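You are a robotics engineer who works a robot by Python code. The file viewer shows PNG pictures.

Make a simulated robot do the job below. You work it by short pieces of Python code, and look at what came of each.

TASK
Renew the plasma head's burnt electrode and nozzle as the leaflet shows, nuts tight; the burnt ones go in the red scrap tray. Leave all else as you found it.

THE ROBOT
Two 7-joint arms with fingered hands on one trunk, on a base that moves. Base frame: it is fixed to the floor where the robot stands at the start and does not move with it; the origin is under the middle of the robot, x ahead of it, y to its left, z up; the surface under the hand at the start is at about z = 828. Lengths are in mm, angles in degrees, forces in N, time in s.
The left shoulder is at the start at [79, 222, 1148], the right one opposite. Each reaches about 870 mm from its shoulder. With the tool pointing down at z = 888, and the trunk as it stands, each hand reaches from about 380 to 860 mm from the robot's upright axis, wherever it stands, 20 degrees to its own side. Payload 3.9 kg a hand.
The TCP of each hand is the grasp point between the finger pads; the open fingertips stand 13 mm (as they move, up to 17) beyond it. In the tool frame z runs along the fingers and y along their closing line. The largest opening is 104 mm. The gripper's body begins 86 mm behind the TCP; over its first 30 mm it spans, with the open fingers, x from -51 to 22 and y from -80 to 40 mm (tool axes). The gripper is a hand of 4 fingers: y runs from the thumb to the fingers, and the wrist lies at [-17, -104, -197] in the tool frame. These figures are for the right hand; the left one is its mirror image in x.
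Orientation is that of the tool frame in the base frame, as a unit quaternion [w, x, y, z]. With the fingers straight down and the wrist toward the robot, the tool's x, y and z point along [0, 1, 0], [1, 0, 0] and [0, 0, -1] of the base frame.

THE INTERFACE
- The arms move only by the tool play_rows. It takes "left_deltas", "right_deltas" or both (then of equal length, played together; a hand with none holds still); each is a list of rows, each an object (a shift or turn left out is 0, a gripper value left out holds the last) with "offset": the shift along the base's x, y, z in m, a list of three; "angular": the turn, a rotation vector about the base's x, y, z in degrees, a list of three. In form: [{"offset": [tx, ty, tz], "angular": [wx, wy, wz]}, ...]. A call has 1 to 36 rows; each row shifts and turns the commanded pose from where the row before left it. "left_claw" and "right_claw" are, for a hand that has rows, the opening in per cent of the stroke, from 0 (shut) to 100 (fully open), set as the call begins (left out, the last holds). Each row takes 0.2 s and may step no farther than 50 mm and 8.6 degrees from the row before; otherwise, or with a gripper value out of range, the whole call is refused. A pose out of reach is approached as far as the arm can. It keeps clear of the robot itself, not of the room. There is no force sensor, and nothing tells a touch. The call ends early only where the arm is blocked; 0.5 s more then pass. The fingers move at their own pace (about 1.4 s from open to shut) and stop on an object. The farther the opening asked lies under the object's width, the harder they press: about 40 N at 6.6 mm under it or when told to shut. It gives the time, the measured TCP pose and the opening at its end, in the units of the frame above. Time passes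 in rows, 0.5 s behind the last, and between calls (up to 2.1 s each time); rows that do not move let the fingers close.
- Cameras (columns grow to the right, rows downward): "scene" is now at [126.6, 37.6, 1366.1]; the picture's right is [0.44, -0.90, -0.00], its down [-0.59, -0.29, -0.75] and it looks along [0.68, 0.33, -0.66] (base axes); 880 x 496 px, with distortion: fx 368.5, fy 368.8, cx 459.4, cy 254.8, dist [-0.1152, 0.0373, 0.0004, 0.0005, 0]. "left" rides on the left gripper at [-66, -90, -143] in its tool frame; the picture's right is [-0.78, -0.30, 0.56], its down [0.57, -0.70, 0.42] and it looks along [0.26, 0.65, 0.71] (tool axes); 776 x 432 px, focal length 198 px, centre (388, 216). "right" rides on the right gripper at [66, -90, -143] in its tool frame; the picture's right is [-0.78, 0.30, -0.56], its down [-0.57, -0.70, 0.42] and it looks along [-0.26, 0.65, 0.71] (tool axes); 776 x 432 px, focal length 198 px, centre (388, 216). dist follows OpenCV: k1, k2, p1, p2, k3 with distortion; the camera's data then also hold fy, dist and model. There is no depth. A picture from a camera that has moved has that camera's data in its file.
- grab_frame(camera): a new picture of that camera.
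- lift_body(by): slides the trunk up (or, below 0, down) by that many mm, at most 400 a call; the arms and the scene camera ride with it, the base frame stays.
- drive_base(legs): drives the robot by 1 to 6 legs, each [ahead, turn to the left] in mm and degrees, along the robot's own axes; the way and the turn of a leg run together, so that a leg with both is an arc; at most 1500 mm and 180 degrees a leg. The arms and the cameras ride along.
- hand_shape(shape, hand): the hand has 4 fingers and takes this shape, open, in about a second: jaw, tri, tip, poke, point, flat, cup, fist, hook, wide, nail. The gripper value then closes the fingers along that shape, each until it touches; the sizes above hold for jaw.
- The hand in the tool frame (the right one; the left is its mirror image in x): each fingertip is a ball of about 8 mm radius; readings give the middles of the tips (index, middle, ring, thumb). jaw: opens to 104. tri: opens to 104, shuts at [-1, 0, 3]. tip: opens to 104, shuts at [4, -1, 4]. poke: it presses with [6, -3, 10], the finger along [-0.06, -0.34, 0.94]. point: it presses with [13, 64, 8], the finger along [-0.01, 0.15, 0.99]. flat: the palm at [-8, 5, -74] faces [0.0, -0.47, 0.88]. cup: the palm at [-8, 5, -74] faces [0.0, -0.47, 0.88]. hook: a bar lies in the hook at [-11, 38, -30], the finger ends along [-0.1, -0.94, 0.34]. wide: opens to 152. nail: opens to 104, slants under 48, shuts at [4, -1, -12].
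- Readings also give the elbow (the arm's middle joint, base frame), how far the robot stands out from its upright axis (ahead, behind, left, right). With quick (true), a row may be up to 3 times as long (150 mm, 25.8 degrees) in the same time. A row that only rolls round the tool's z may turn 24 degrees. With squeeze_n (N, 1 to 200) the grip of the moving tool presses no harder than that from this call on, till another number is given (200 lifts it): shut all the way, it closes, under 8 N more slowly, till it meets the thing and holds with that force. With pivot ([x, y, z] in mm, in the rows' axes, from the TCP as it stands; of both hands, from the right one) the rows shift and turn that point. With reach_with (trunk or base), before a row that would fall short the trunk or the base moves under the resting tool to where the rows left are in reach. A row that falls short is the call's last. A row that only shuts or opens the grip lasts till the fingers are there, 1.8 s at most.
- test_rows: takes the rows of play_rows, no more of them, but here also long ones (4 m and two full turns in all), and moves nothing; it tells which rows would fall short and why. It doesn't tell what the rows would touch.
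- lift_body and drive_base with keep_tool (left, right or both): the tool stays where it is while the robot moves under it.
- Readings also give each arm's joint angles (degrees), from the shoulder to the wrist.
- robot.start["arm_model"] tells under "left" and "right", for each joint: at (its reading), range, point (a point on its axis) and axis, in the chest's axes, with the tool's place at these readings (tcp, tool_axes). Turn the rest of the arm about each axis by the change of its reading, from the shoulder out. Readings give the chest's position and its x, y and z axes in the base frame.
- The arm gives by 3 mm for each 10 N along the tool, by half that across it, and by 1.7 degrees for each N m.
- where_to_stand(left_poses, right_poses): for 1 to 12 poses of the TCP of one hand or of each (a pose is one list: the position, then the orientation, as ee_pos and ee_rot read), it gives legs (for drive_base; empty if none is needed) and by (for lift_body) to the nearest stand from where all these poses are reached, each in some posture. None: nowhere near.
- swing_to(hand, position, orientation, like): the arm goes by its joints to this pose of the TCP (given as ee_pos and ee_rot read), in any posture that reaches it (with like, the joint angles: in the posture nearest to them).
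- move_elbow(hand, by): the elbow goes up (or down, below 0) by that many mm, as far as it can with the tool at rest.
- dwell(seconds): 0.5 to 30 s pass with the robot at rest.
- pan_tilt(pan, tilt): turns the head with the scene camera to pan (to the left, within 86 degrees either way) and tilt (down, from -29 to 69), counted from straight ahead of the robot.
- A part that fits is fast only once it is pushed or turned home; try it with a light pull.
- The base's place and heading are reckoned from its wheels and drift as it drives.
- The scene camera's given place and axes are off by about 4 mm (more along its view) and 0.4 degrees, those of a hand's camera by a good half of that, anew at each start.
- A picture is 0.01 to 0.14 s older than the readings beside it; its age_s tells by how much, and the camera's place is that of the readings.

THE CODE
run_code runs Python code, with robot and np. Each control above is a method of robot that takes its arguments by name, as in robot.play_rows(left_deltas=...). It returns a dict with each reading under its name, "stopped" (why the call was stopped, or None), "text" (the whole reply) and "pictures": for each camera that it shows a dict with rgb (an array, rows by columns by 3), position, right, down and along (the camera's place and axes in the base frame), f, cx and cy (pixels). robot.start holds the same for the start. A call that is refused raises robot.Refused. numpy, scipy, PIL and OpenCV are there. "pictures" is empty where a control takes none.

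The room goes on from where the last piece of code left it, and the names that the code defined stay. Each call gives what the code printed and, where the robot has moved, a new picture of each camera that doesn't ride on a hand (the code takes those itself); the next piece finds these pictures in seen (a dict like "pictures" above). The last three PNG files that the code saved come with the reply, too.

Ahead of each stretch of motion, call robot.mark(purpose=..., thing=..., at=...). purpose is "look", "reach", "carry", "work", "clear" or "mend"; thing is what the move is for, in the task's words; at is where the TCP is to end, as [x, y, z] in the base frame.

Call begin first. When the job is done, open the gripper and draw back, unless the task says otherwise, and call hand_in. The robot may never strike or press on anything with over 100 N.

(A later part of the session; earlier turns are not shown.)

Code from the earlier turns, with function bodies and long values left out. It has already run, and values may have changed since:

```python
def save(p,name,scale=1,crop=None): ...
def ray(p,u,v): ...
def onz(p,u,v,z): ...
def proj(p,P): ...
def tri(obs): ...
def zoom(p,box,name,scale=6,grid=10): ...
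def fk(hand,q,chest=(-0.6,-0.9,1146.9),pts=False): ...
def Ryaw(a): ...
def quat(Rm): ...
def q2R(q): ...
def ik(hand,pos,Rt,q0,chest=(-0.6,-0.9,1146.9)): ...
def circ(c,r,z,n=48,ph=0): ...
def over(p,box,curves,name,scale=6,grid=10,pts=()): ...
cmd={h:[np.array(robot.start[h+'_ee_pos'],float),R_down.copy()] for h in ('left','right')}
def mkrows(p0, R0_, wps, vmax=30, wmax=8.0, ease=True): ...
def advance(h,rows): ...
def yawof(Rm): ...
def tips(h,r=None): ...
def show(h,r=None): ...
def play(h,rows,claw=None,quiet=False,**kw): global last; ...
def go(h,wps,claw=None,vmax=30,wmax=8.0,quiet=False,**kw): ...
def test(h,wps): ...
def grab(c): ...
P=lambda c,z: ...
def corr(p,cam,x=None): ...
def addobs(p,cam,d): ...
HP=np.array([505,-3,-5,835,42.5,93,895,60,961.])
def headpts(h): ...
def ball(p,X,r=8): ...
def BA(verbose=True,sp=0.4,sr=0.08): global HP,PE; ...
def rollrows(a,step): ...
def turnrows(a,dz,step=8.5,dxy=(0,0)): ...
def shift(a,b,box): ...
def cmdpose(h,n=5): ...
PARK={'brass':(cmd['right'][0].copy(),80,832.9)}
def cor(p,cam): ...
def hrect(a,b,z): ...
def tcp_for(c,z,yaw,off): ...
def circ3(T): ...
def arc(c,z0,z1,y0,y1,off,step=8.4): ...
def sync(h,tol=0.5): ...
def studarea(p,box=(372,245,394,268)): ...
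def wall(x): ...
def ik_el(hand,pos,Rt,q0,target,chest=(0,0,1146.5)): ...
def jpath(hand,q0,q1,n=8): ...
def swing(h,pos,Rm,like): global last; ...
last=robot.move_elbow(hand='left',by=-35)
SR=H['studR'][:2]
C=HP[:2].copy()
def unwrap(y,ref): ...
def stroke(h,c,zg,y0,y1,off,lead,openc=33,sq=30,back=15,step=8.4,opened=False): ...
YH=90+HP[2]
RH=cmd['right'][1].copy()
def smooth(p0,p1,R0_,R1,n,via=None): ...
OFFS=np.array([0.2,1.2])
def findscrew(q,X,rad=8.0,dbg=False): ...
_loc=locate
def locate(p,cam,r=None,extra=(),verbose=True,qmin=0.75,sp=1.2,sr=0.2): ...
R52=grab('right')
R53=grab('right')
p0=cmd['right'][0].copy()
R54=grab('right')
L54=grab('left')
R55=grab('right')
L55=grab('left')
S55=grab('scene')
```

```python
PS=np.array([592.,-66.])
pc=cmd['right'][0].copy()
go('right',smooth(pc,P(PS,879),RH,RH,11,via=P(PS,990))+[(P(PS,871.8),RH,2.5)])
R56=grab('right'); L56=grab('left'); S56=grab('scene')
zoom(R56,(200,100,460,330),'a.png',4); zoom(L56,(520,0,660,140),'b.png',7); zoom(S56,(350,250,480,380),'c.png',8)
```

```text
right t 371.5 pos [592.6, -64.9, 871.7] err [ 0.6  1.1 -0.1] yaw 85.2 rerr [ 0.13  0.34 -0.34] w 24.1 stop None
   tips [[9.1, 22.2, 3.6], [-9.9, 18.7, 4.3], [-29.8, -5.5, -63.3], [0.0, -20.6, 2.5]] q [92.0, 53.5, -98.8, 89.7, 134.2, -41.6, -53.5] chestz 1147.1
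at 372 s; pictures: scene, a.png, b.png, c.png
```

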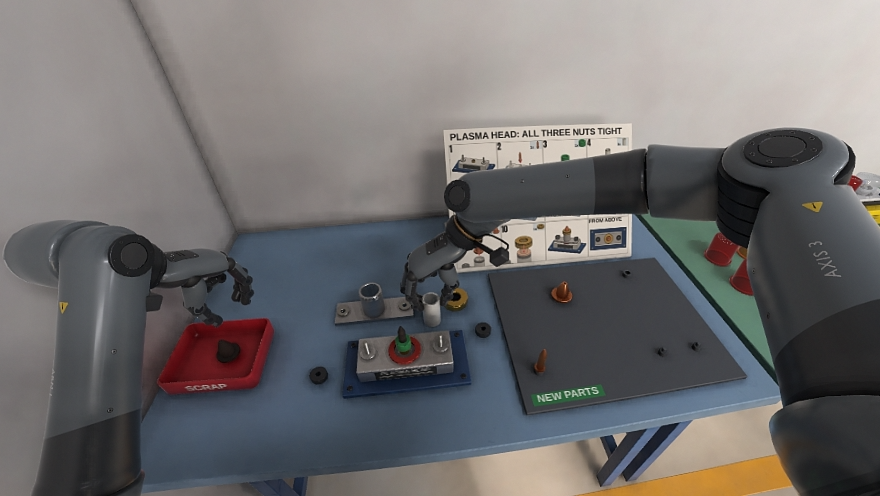

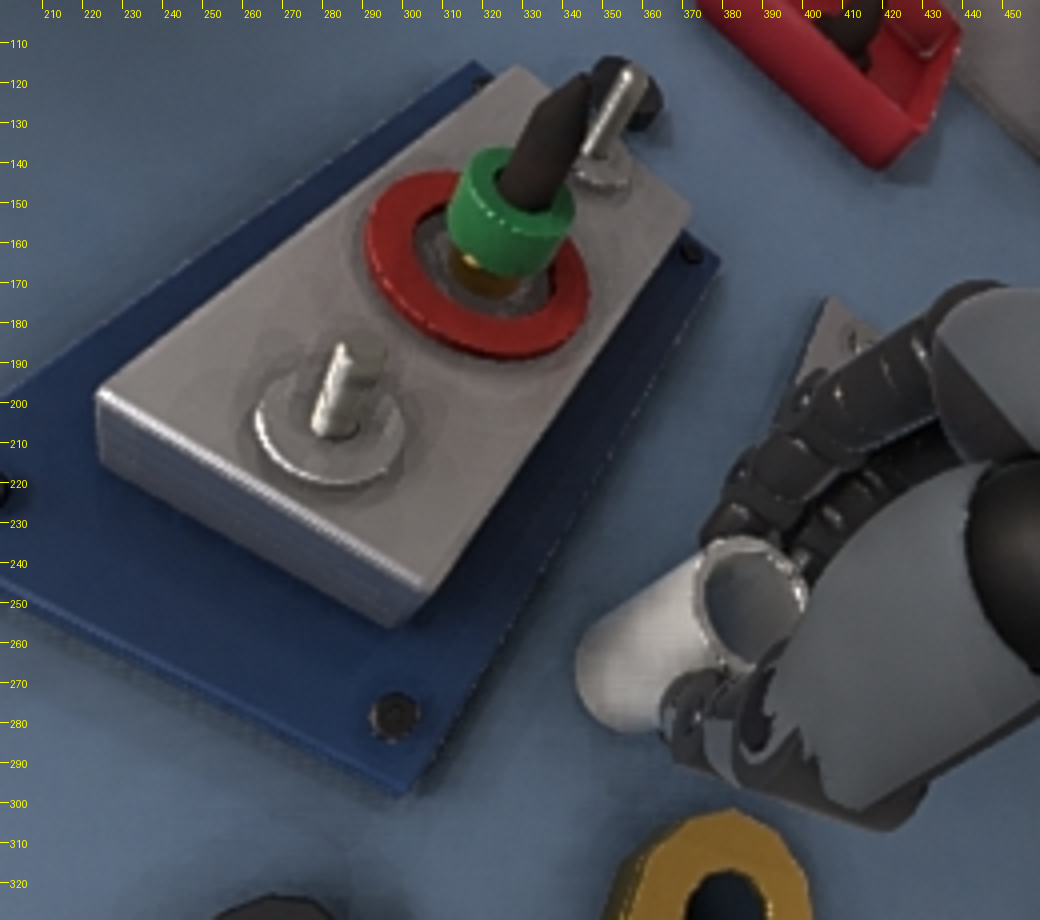

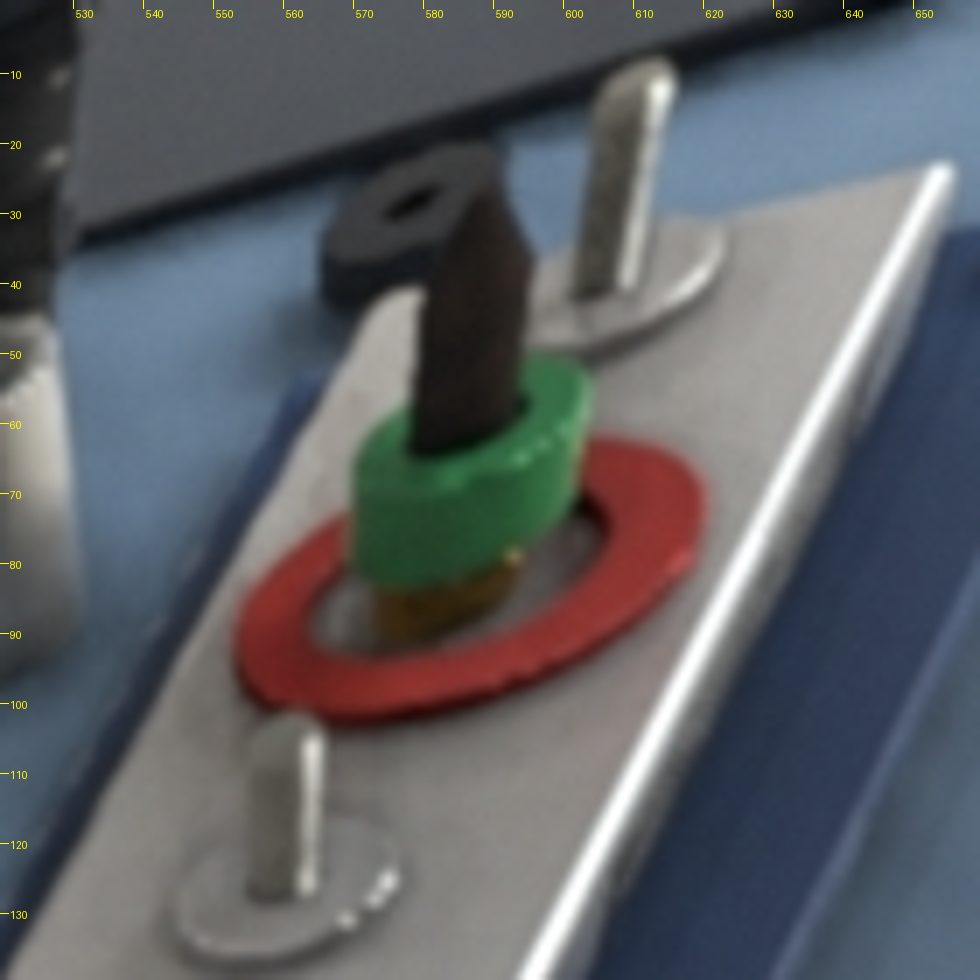

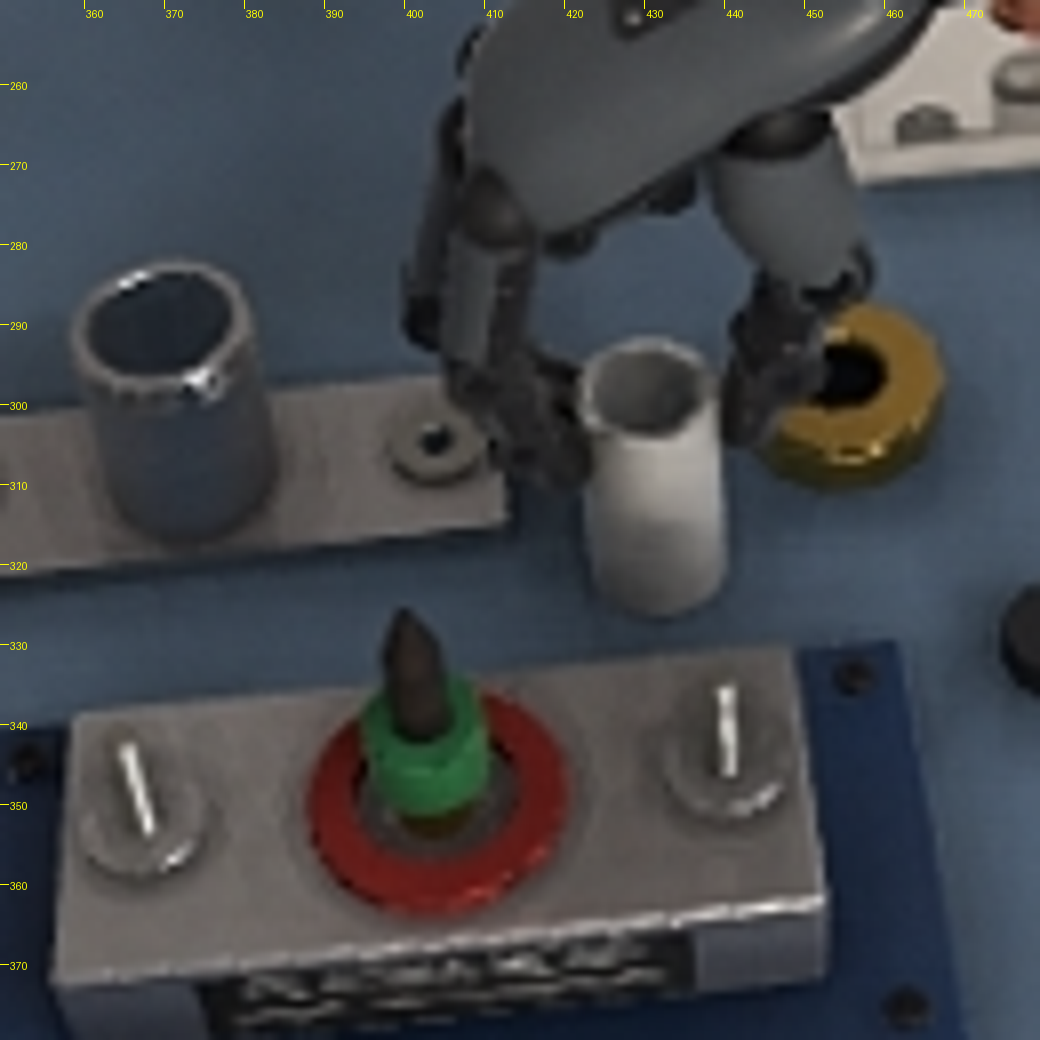

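```python
H=headpts(HP)
q56=locate(R56,'right',extra=[(H['studR'],(291,188))]); l56=locate(L56,'left')
cv=[circ(C,11.7,886),circ(C,11.7,871),circ(C,6,886),circ(C,6,906),circ(C,1.5,918),circ(C,8.5,861),circ(C,26,864),circ(C,16.7,864),circ(SR,3,892.8)]
over(q56,(270,105,370,215),cv,'a.png',10); over(l56,(540,10,630,110),cv,'b.png',10)
```

```text
right ['scrFR', 'scrBR', 'x'] corr [-1.37  0.21  1.17 -0.23 -0.37  0.04] sd [0.15 0.32 0.52] res 0.84 tcp [591.23 -64.69 872.87] yaw 85.22
left ['scrFL', 'scrBL'] corr [-0.62 -1.16 -1.19  0.04  0.03 -0.06] sd [0.6  0.65 0.85] res 0.30 tcp [575.38 263.14 941.31] yaw -34.90
at 372 s; pictures: a.png, b.png
```

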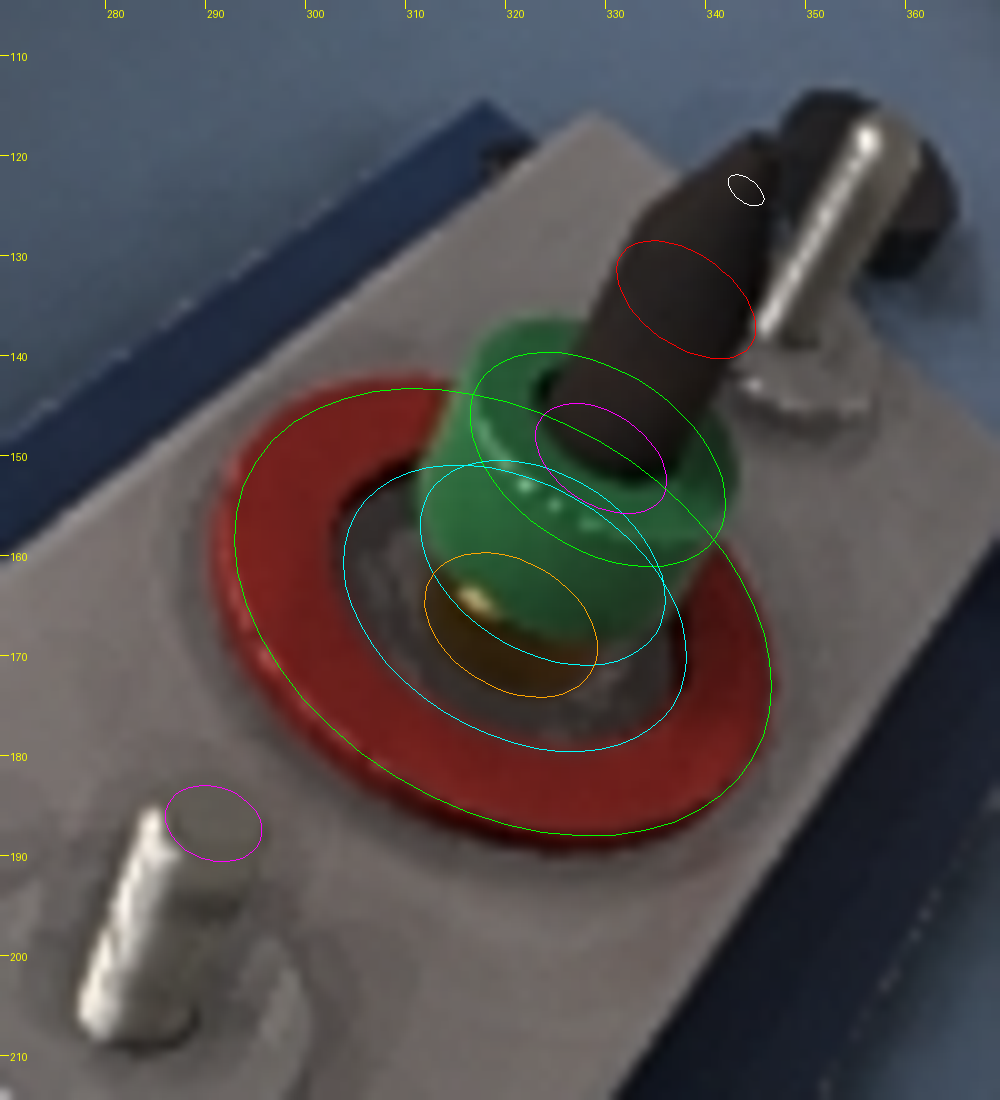

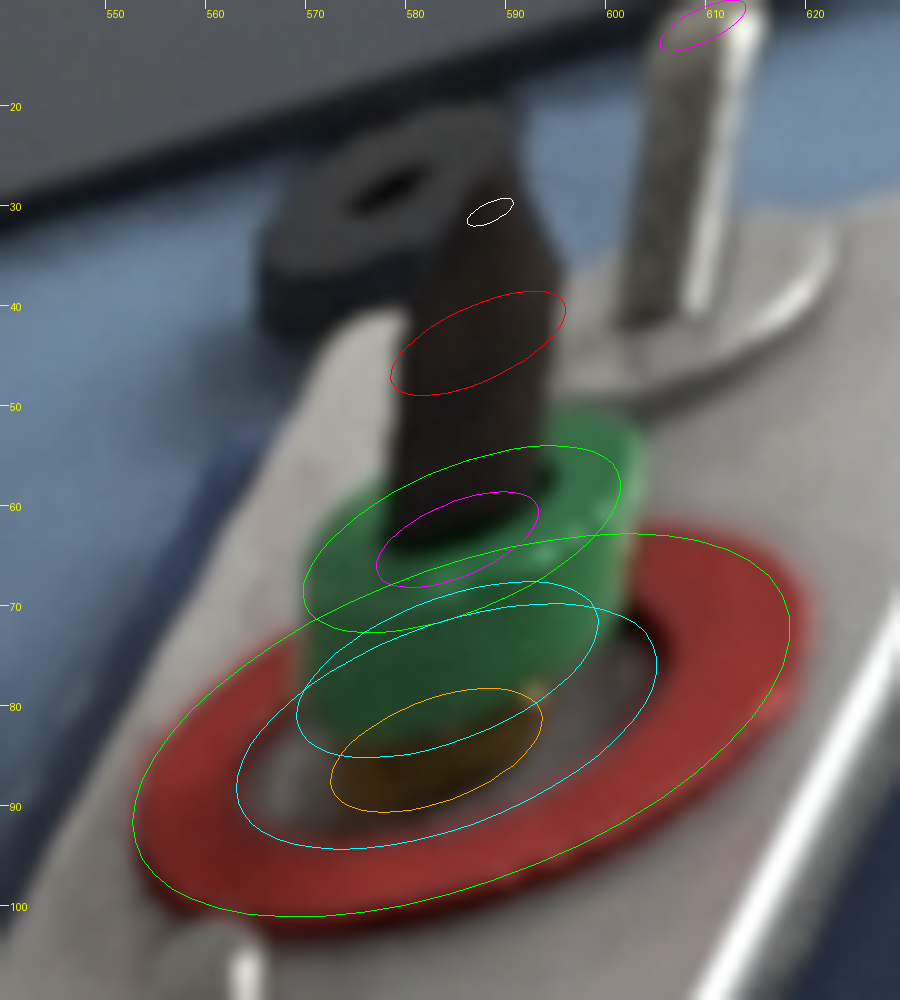

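```python
PARK['sleeve']=(cmd['right'][0].copy(),RH.copy(),872.5)
robot.mark(purpose="clear",thing="white sleeve",at=[592,-66,905])
play('right',[{'offset':[0,0,0.0005]},{},{},{'offset':[0,0,0.010]},{'offset':[0,0,0.022]}],claw=40,quiet=True)
R57=grab('right')
robot.mark(purpose="reach",thing="green ring",at=[503,-6,886])
OFFG=np.array([0.0,1.8])
pc=cmd['right'][0].copy()
go('right',smooth(pc,tcp_for(C,935,YH,OFFG),RH,RH,8,via=(560,-45,975))+[(tcp_for(C,900,YH,OFFG),RH,12),(tcp_for(C,886.5,YH,OFFG),RH,5)],claw=33)
print(sync('right'))
R58=grab('right'); q58=locate(R58,'right'); L58=grab('left'); S58=grab('scene'); print(cmd['right'][0])
zoom(R57,(200,100,460,330),'a.png',4); zoom(R58,(300,200,430,330),'b.png',8); zoom(S58,(350,270,460,380),'c.png',9)
```

```text
right t 377.0 pos [502.2, -5.2, 886.2] err [-0.86  1.2  -0.3 ] yaw 85.1 rerr [ 0.12  0.22 -0.45] w 33.7 stop None
   tips [[9.0, 25.2, 4.1], [-11.2, 25.5, 3.8], [-30.0, -6.4, -54.3], [-0.1, -24.7, 3.6]] q [105.1, 55.1, -109.8, 112.4, 126.6, -25.6, -33.8] chestz 1146.2
[-0.56  0.21 -0.2 ]
right ['scrFL', 'scrFR', 'scrBR'] corr [ 0.42 -0.23  0.31 -0.02 -0.02  0.13] sd [0.25 0.2  0.38] res 0.11 tcp [502.62  -5.43 886.51] yaw 85.20
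[502.5   -6.19 886.3 ]
at 377 s; pictures: scene, a.png, b.png, c.png
```

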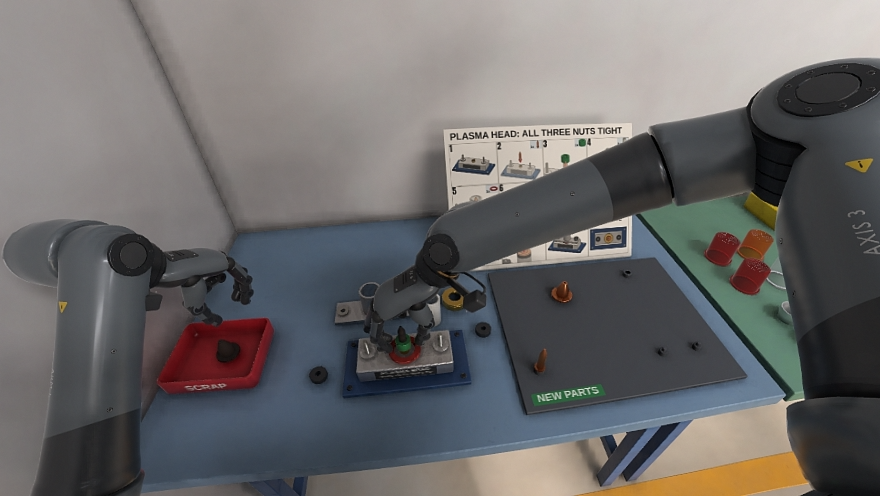

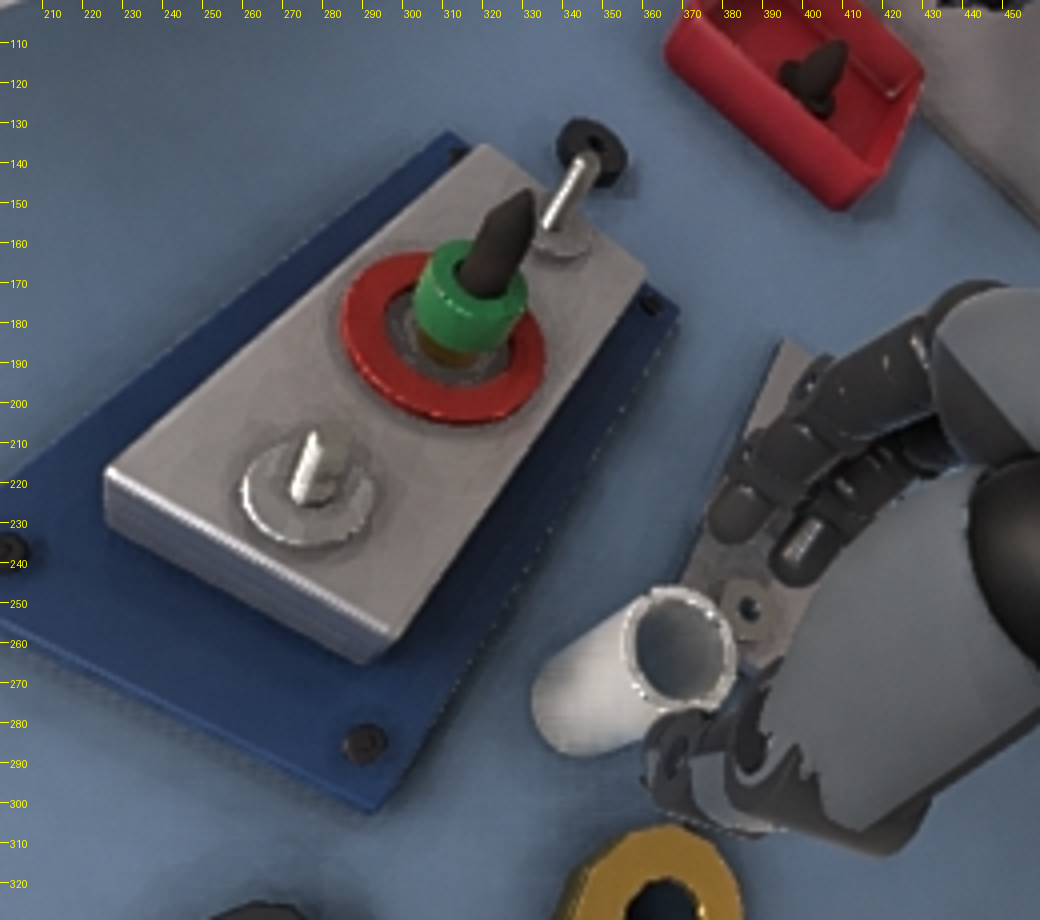

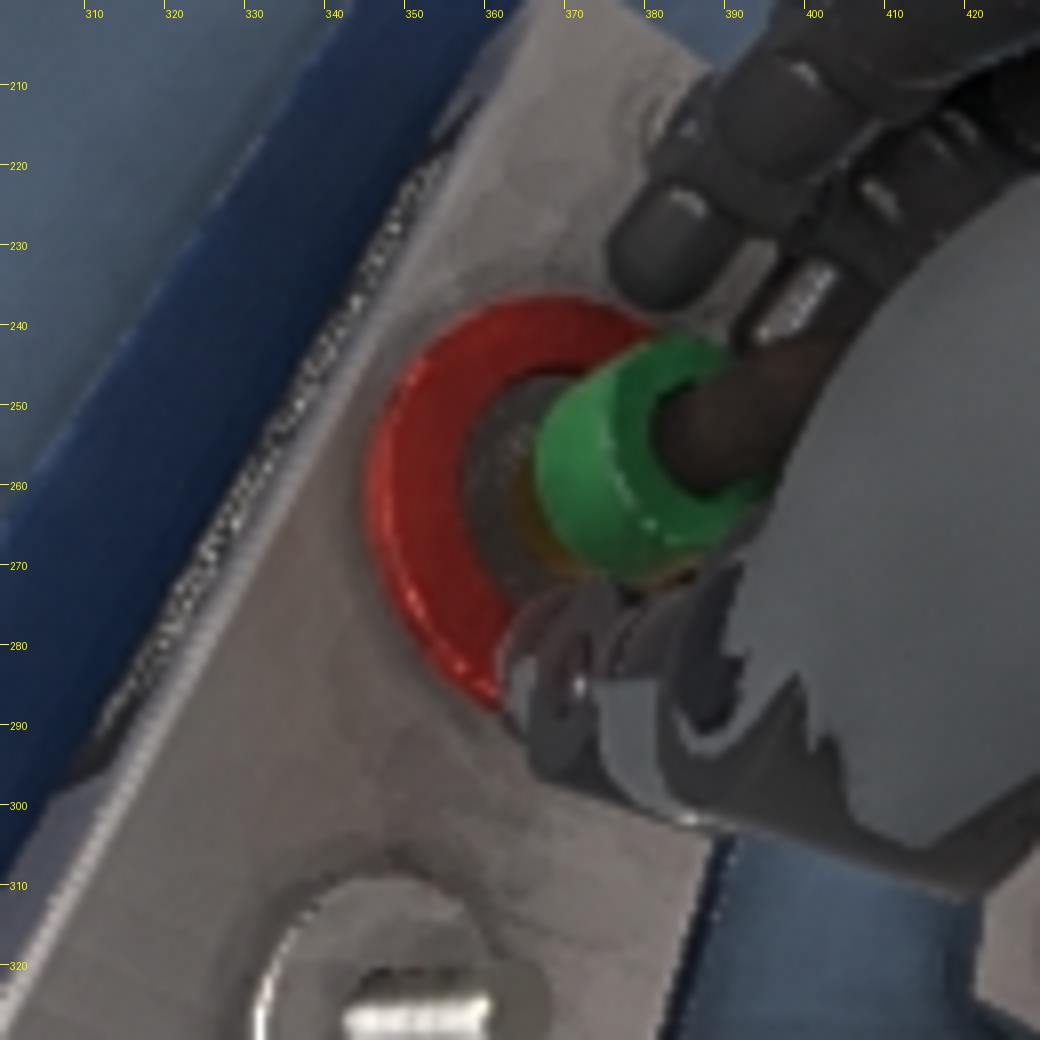

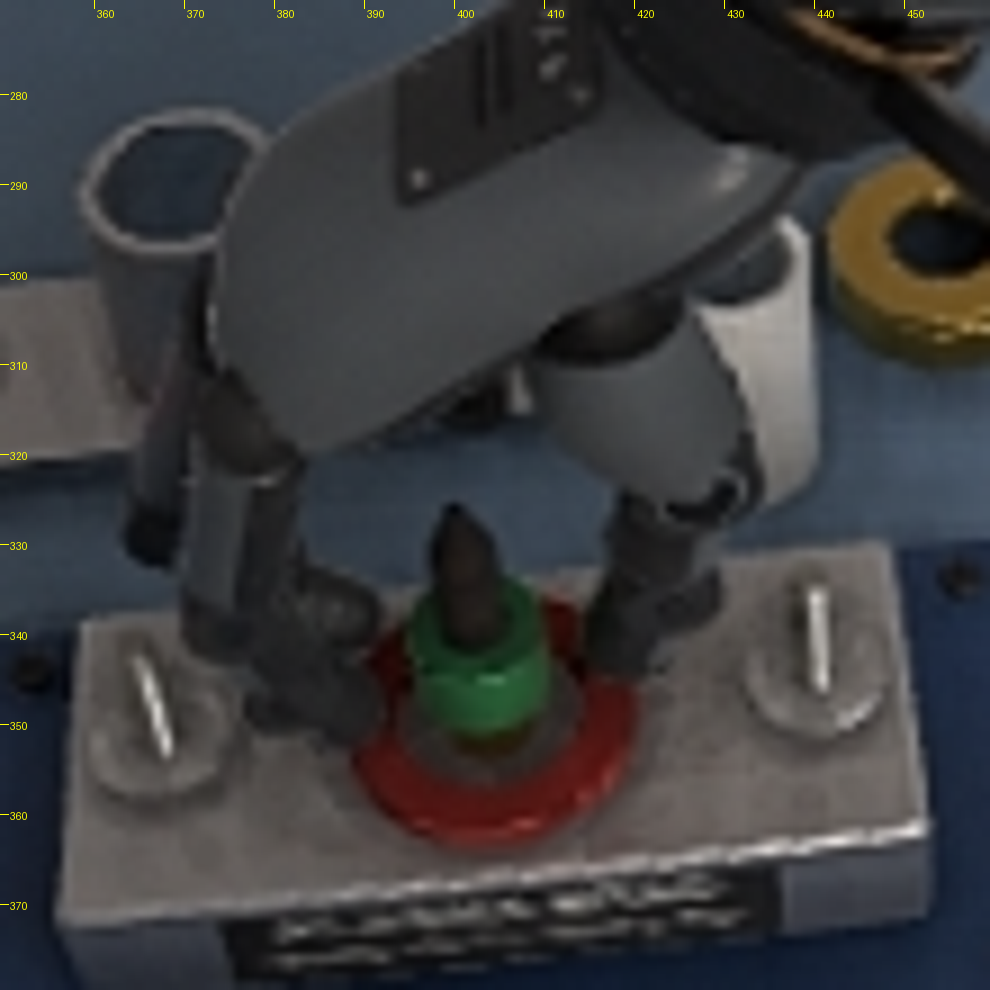

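```python
play('right',[{'offset':[0.0003,-0.0004,0]},{},{},{}],claw=0,squeeze_n=15)
print(circ3(tips('right')),circ3(np.array(last['right_fingertips'])))
R59=grab('right'); q59=locate(R59,'right'); L59=grab('left'); S59=grab('scene'); print(sync('right'))
robot.mark(purpose="carry",thing="green ring",at=[408,-60,835])
p0=cmd['right'][0].copy(); GG=p0.copy()
go('right',[(p0+[0,0,14],RH,3.5)])
R60=grab('right'); q60=locate(R60,'right'); L60=grab('left'); S60=grab('scene')
zoom(R60,(300,200,430,330),'b.png',8); zoom(L60,(520,0,660,140),'a.png',7); zoom(S60,(350,270,460,380),'c.png',9)
```

```text
right t 378.9 pos [502.2, -7.3, 885.5] err [-0.6  -0.71 -0.8 ] yaw 85.1 rerr [ 0.12  0.22 -0.45] w 18.3 stop None
   tips [[7.8, 16.6, 4.3], [-10.6, 15.7, 3.5], [-29.8, -6.9, -61.8], [0.3, -16.2, 2.0]] q [105.0, 55.2, -109.8, 112.5, 126.6, -25.6, -33.9] chestz 1146.2
[503.07  -5.27  11.32] [-0.71  2.09 11.32]
right ['scrFL', 'scrFR', 'scrBR'] corr [ 0.11  0.01 -0.88 -0.04 -0.02 -0.05] sd [0.24 0.19 0.38] res 0.06 tcp [502.31  -7.29 884.62] yaw 85.02
[ 0.28  0.55 -0.05]
right t 380.0 pos [502.0, -5.5, 900.6] err [-1.08  0.54  0.35] yaw 85.3 rerr [ 0.01  0.34 -0.23] w 16.1 stop None
   tips [[7.8, 16.6, 4.3], [-10.6, 15.7, 3.5], [-30.4, -4.4, -63.7], [-1.3, -16.0, 2.7]] q [105.8, 56.4, -108.6, 112.9, 127.1, -27.4, -33.5] chestz 1146.2
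right ['scrFL', 'scrFR', 'scrBR'] corr [ 0.55 -0.99 -0.13 -0.01 -0.02 -0.1 ] sd [0.29 0.24 0.41] res 0.19 tcp [502.55  -6.49 900.47] yaw 85.20
at 380 s; pictures: scene, b.png, a.png, c.png
```

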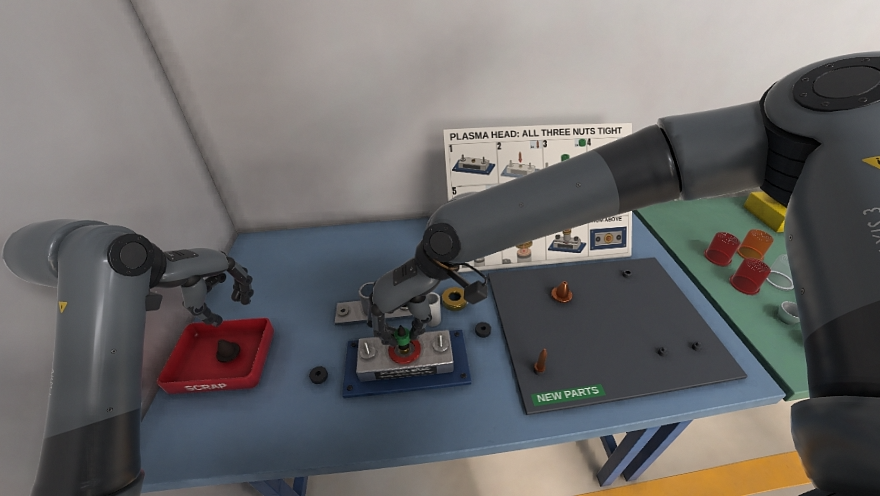

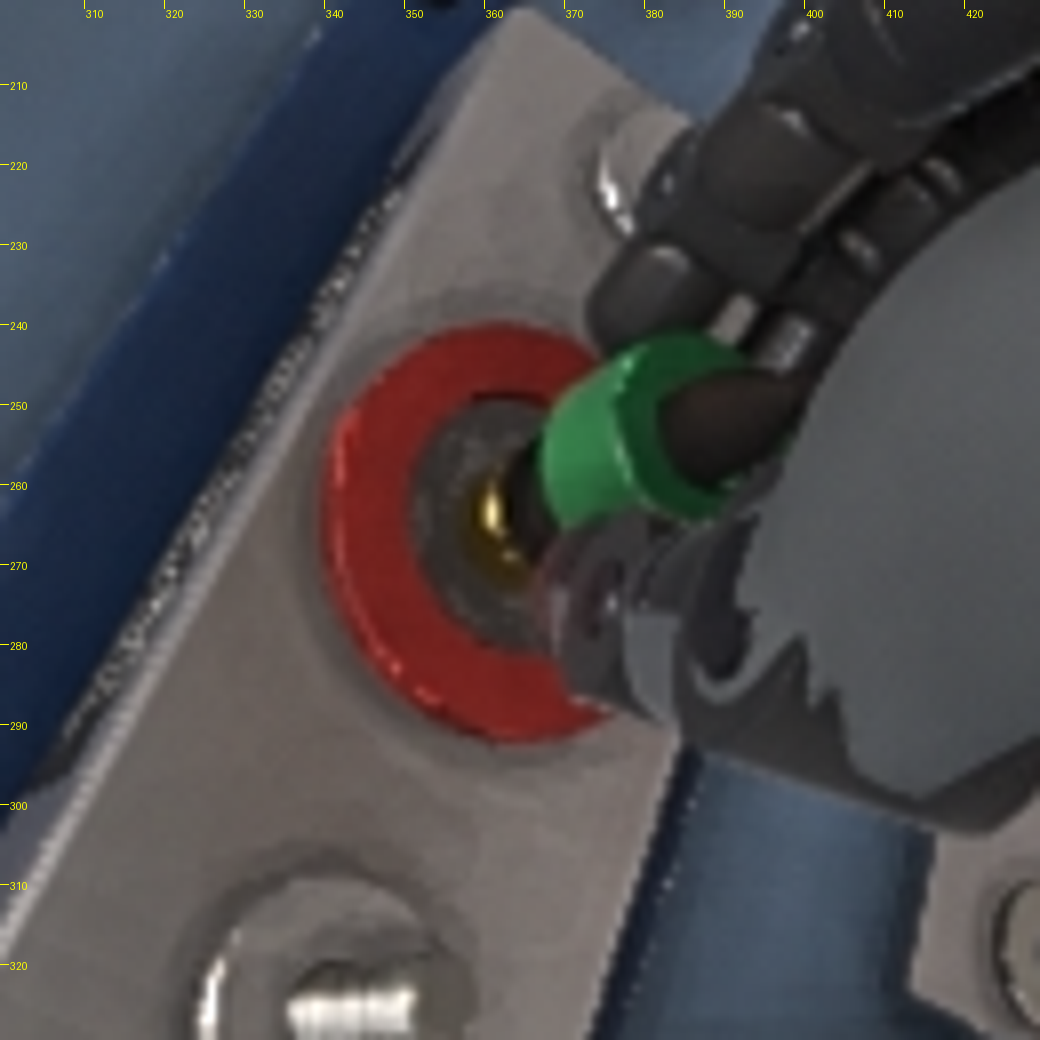

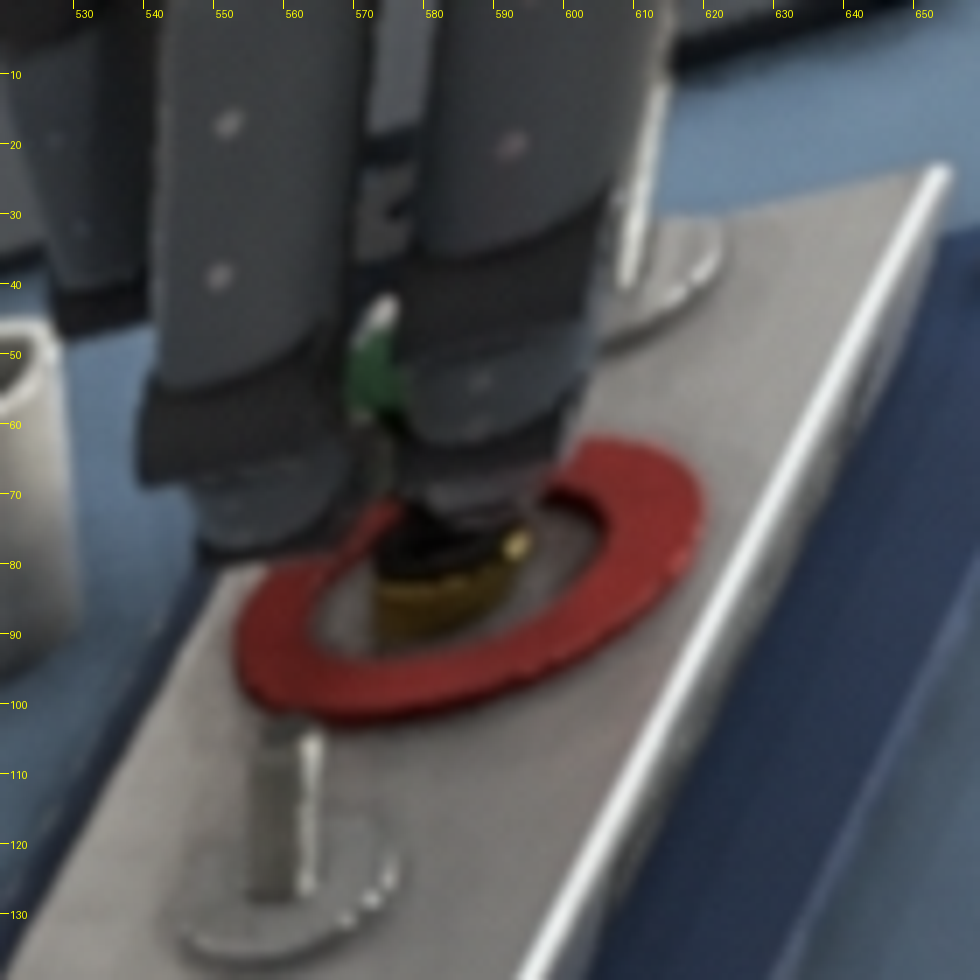

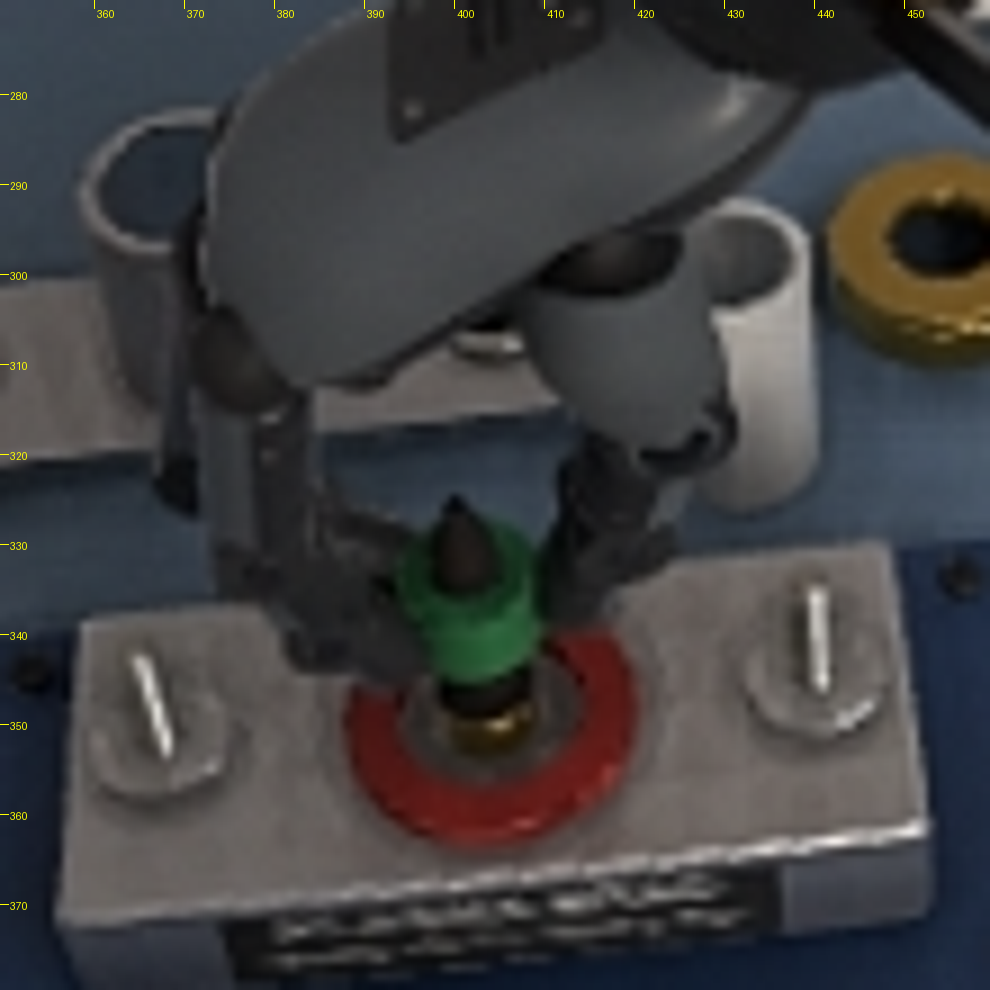

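```python
go('right',[(p0+[0,0,28],RH,3.5)])
R61=grab('right'); q61=locate(R61,'right'); L61=grab('left'); S61=grab('scene')
zoom(R61,(300,200,430,330),'b.png',8); zoom(L61,(520,0,660,140),'a.png',7); zoom(S61,(350,270,460,380),'c.png',9)
```

```text
right t 381.1 pos [503.4, -6.5, 913.0] err [ 0.32 -0.46 -1.25] yaw 85.1 rerr [ 0.12  0.22 -0.45] w 17.6 stop None
   tips [[7.3, 16.3, 2.9], [-10.6, 15.7, 3.5], [-30.4, -4.4, -63.7], [0.5, -17.0, 3.1]] q [106.7, 57.7, -107.4, 113.4, 127.6, -29.2, -33.0] chestz 1146.2
right ['scrFL', 'scrFR', 'scrBR'] corr [ 0.05 -0.59 -0.67 -0.04 -0.01  0.05] sd [0.32 0.27 0.45] res 0.07 tcp [503.45  -7.09 912.33] yaw 85.12
at 381 s; pictures: scene, b.png, a.png, c.png
```

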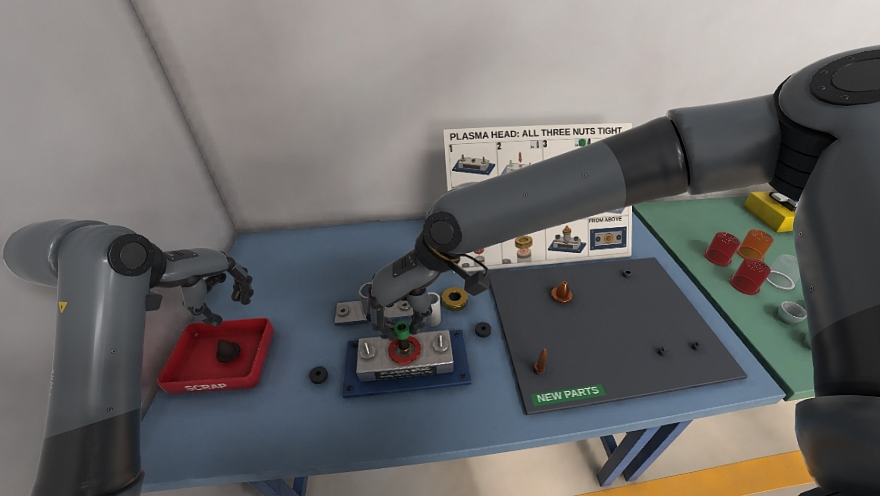

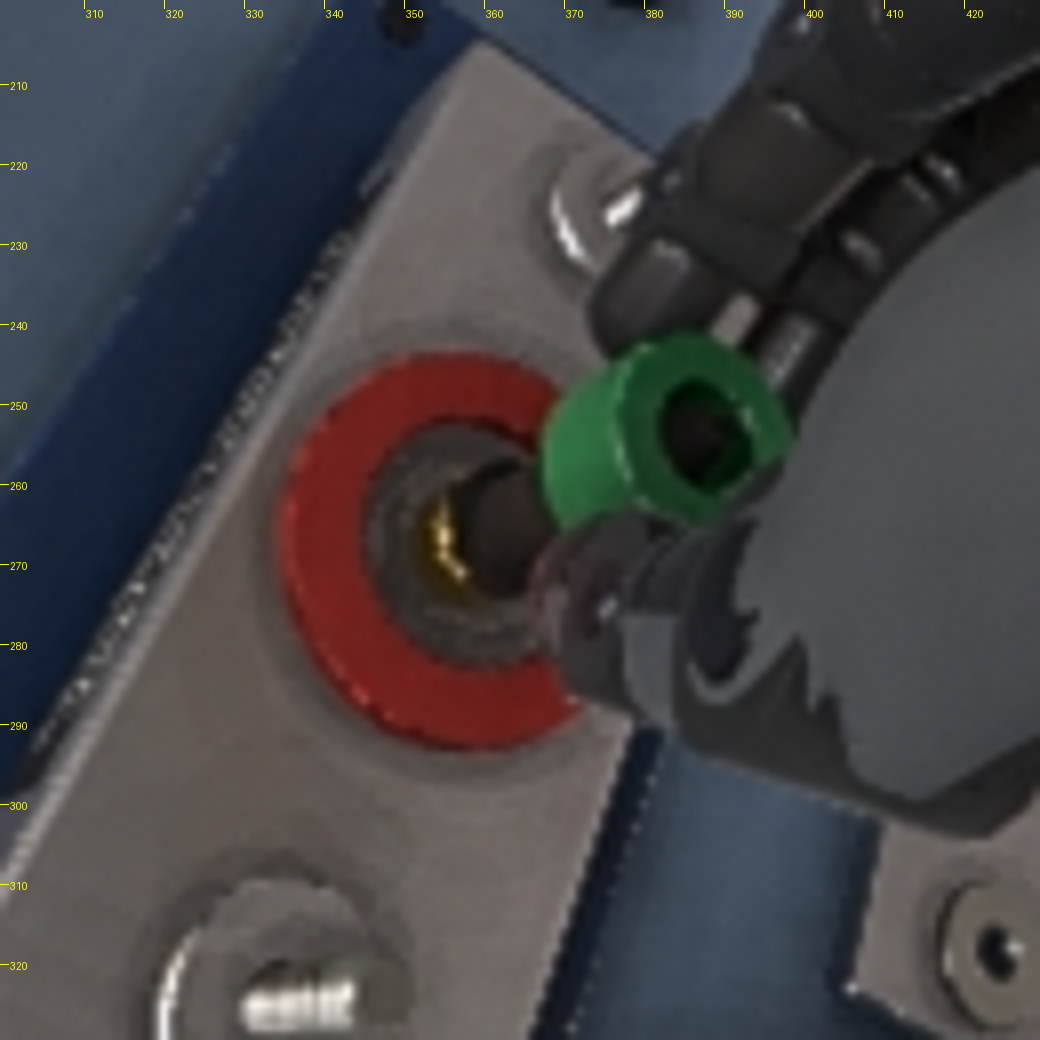

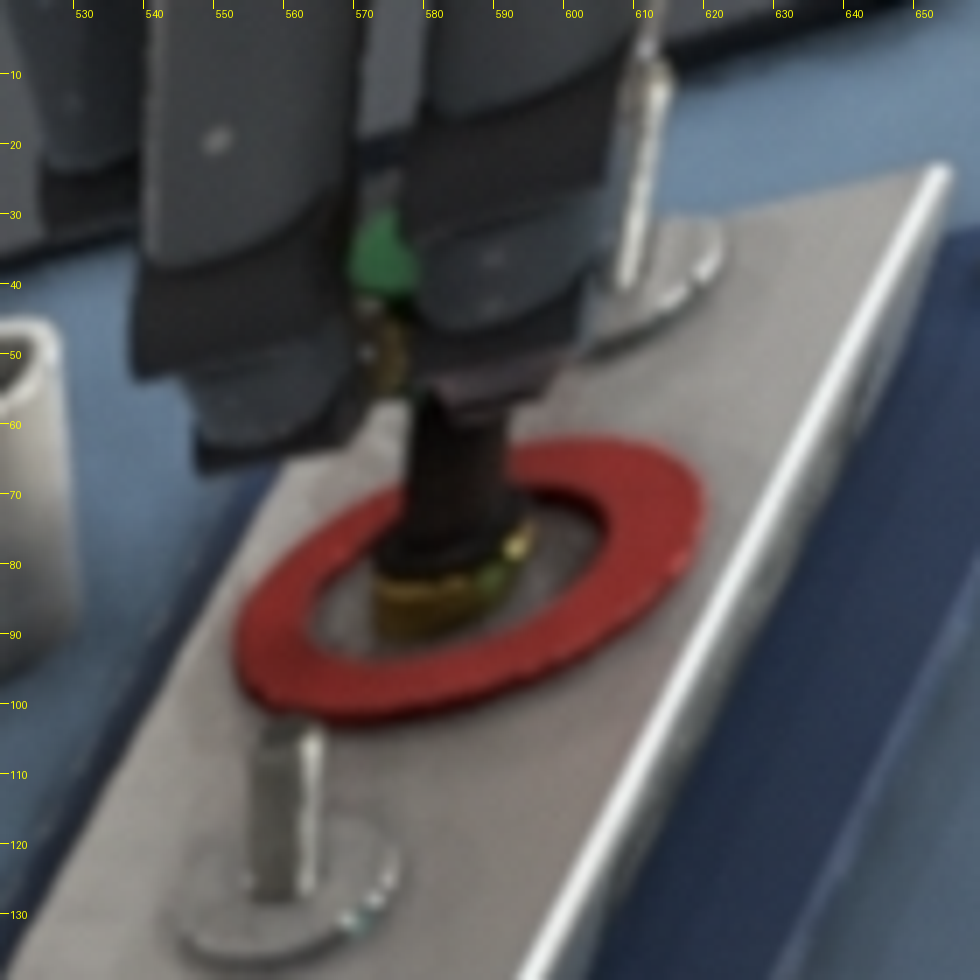

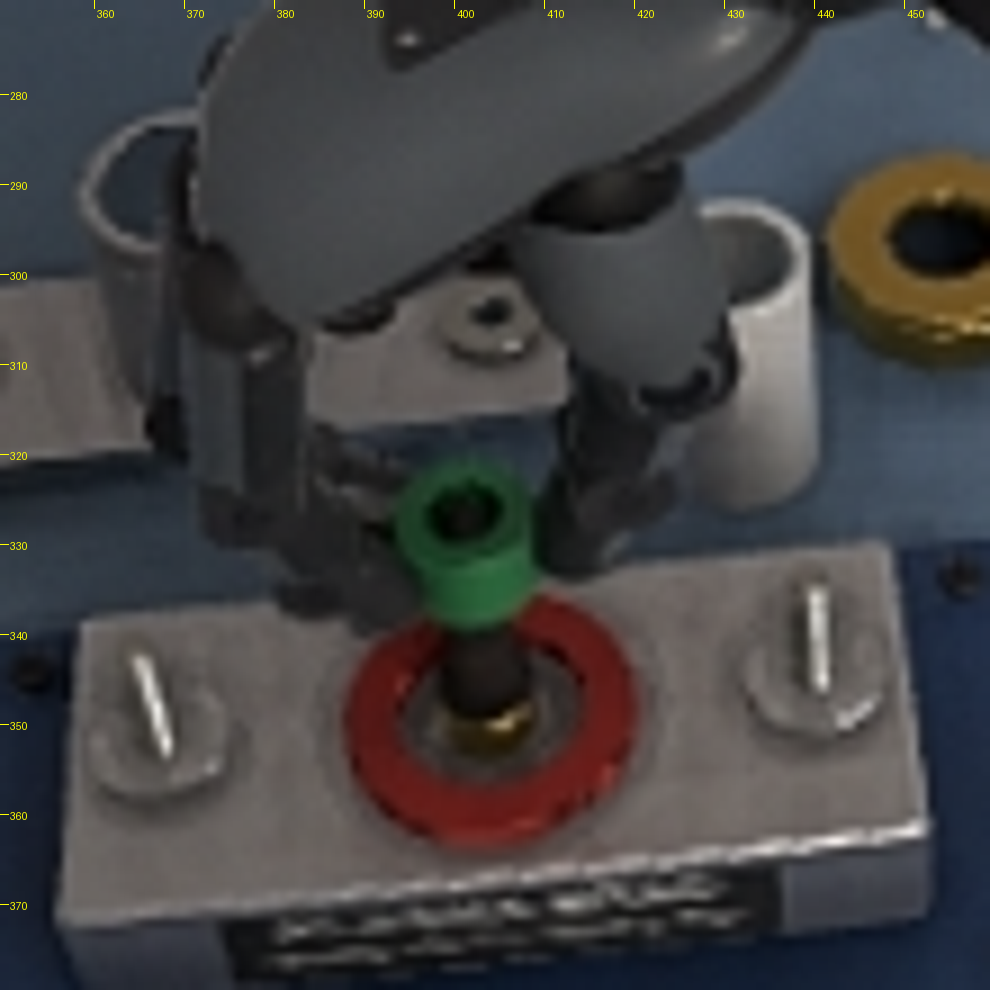

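```python
go('right',[(p0+[0,0,45],RH,5),(p0+[0,0,62],RH,9)])
R62=grab('right'); q62=locate(R62,'right'); L62=grab('left'); S62=grab('scene')
PG=np.array([405.,-72.]); RG=Ryaw(100)
pc=cmd['right'][0].copy()
go('right',smooth(pc,P(PG,840),RH,RG,12,via=P(PG,965))+[(P(PG,832.5),RG,2.5)])
R63=grab('right'); L63=grab('left'); S63=grab('scene')
zoom(R62,(300,200,430,330),'b.png',8); zoom(L63,(520,0,660,140),'a.png',7); save(R63,'c.png',2)
```

```text
right t 382.8 pos [504.4, -5.4, 948.4] err [1.32 0.64 0.15] yaw 85.1 rerr [ 0.12  0.22 -0.45] w 17.0 stop None
   tips [[7.3, 16.3, 2.9], [-10.6, 15.7, 3.5], [-30.4, -4.4, -63.7], [0.5, -17.0, 3.1]] q [109.7, 59.6, -105.6, 113.5, 130.7, -32.9, -33.1] chestz 1146.0
right ['scrFL', 'scrFR', 'scrBR'] corr [-0.37 -0.73 -0.17 -0.04  0.02  0.  ] sd [0.42 0.38 0.53] res 0.04 tcp [504.03  -6.13 948.23] yaw 85.07
right t 386.2 pos [404.9, -72.1, 833.4] err [-0.1 -0.1  0.9] yaw 99.3 rerr [-0.03  0.34 -0.71] w 17.0 stop None
   tips [[8.8, 15.8, 4.1], [-10.6, 15.7, 3.5], [-30.4, -4.4, -63.7], [0.5, -17.0, 3.1]] q [98.9, 67.6, -114.2, 127.9, 123.0, -25.8, -51.4] chestz 1146.8
at 386 s; pictures: scene, b.png, a.png, c.png
```

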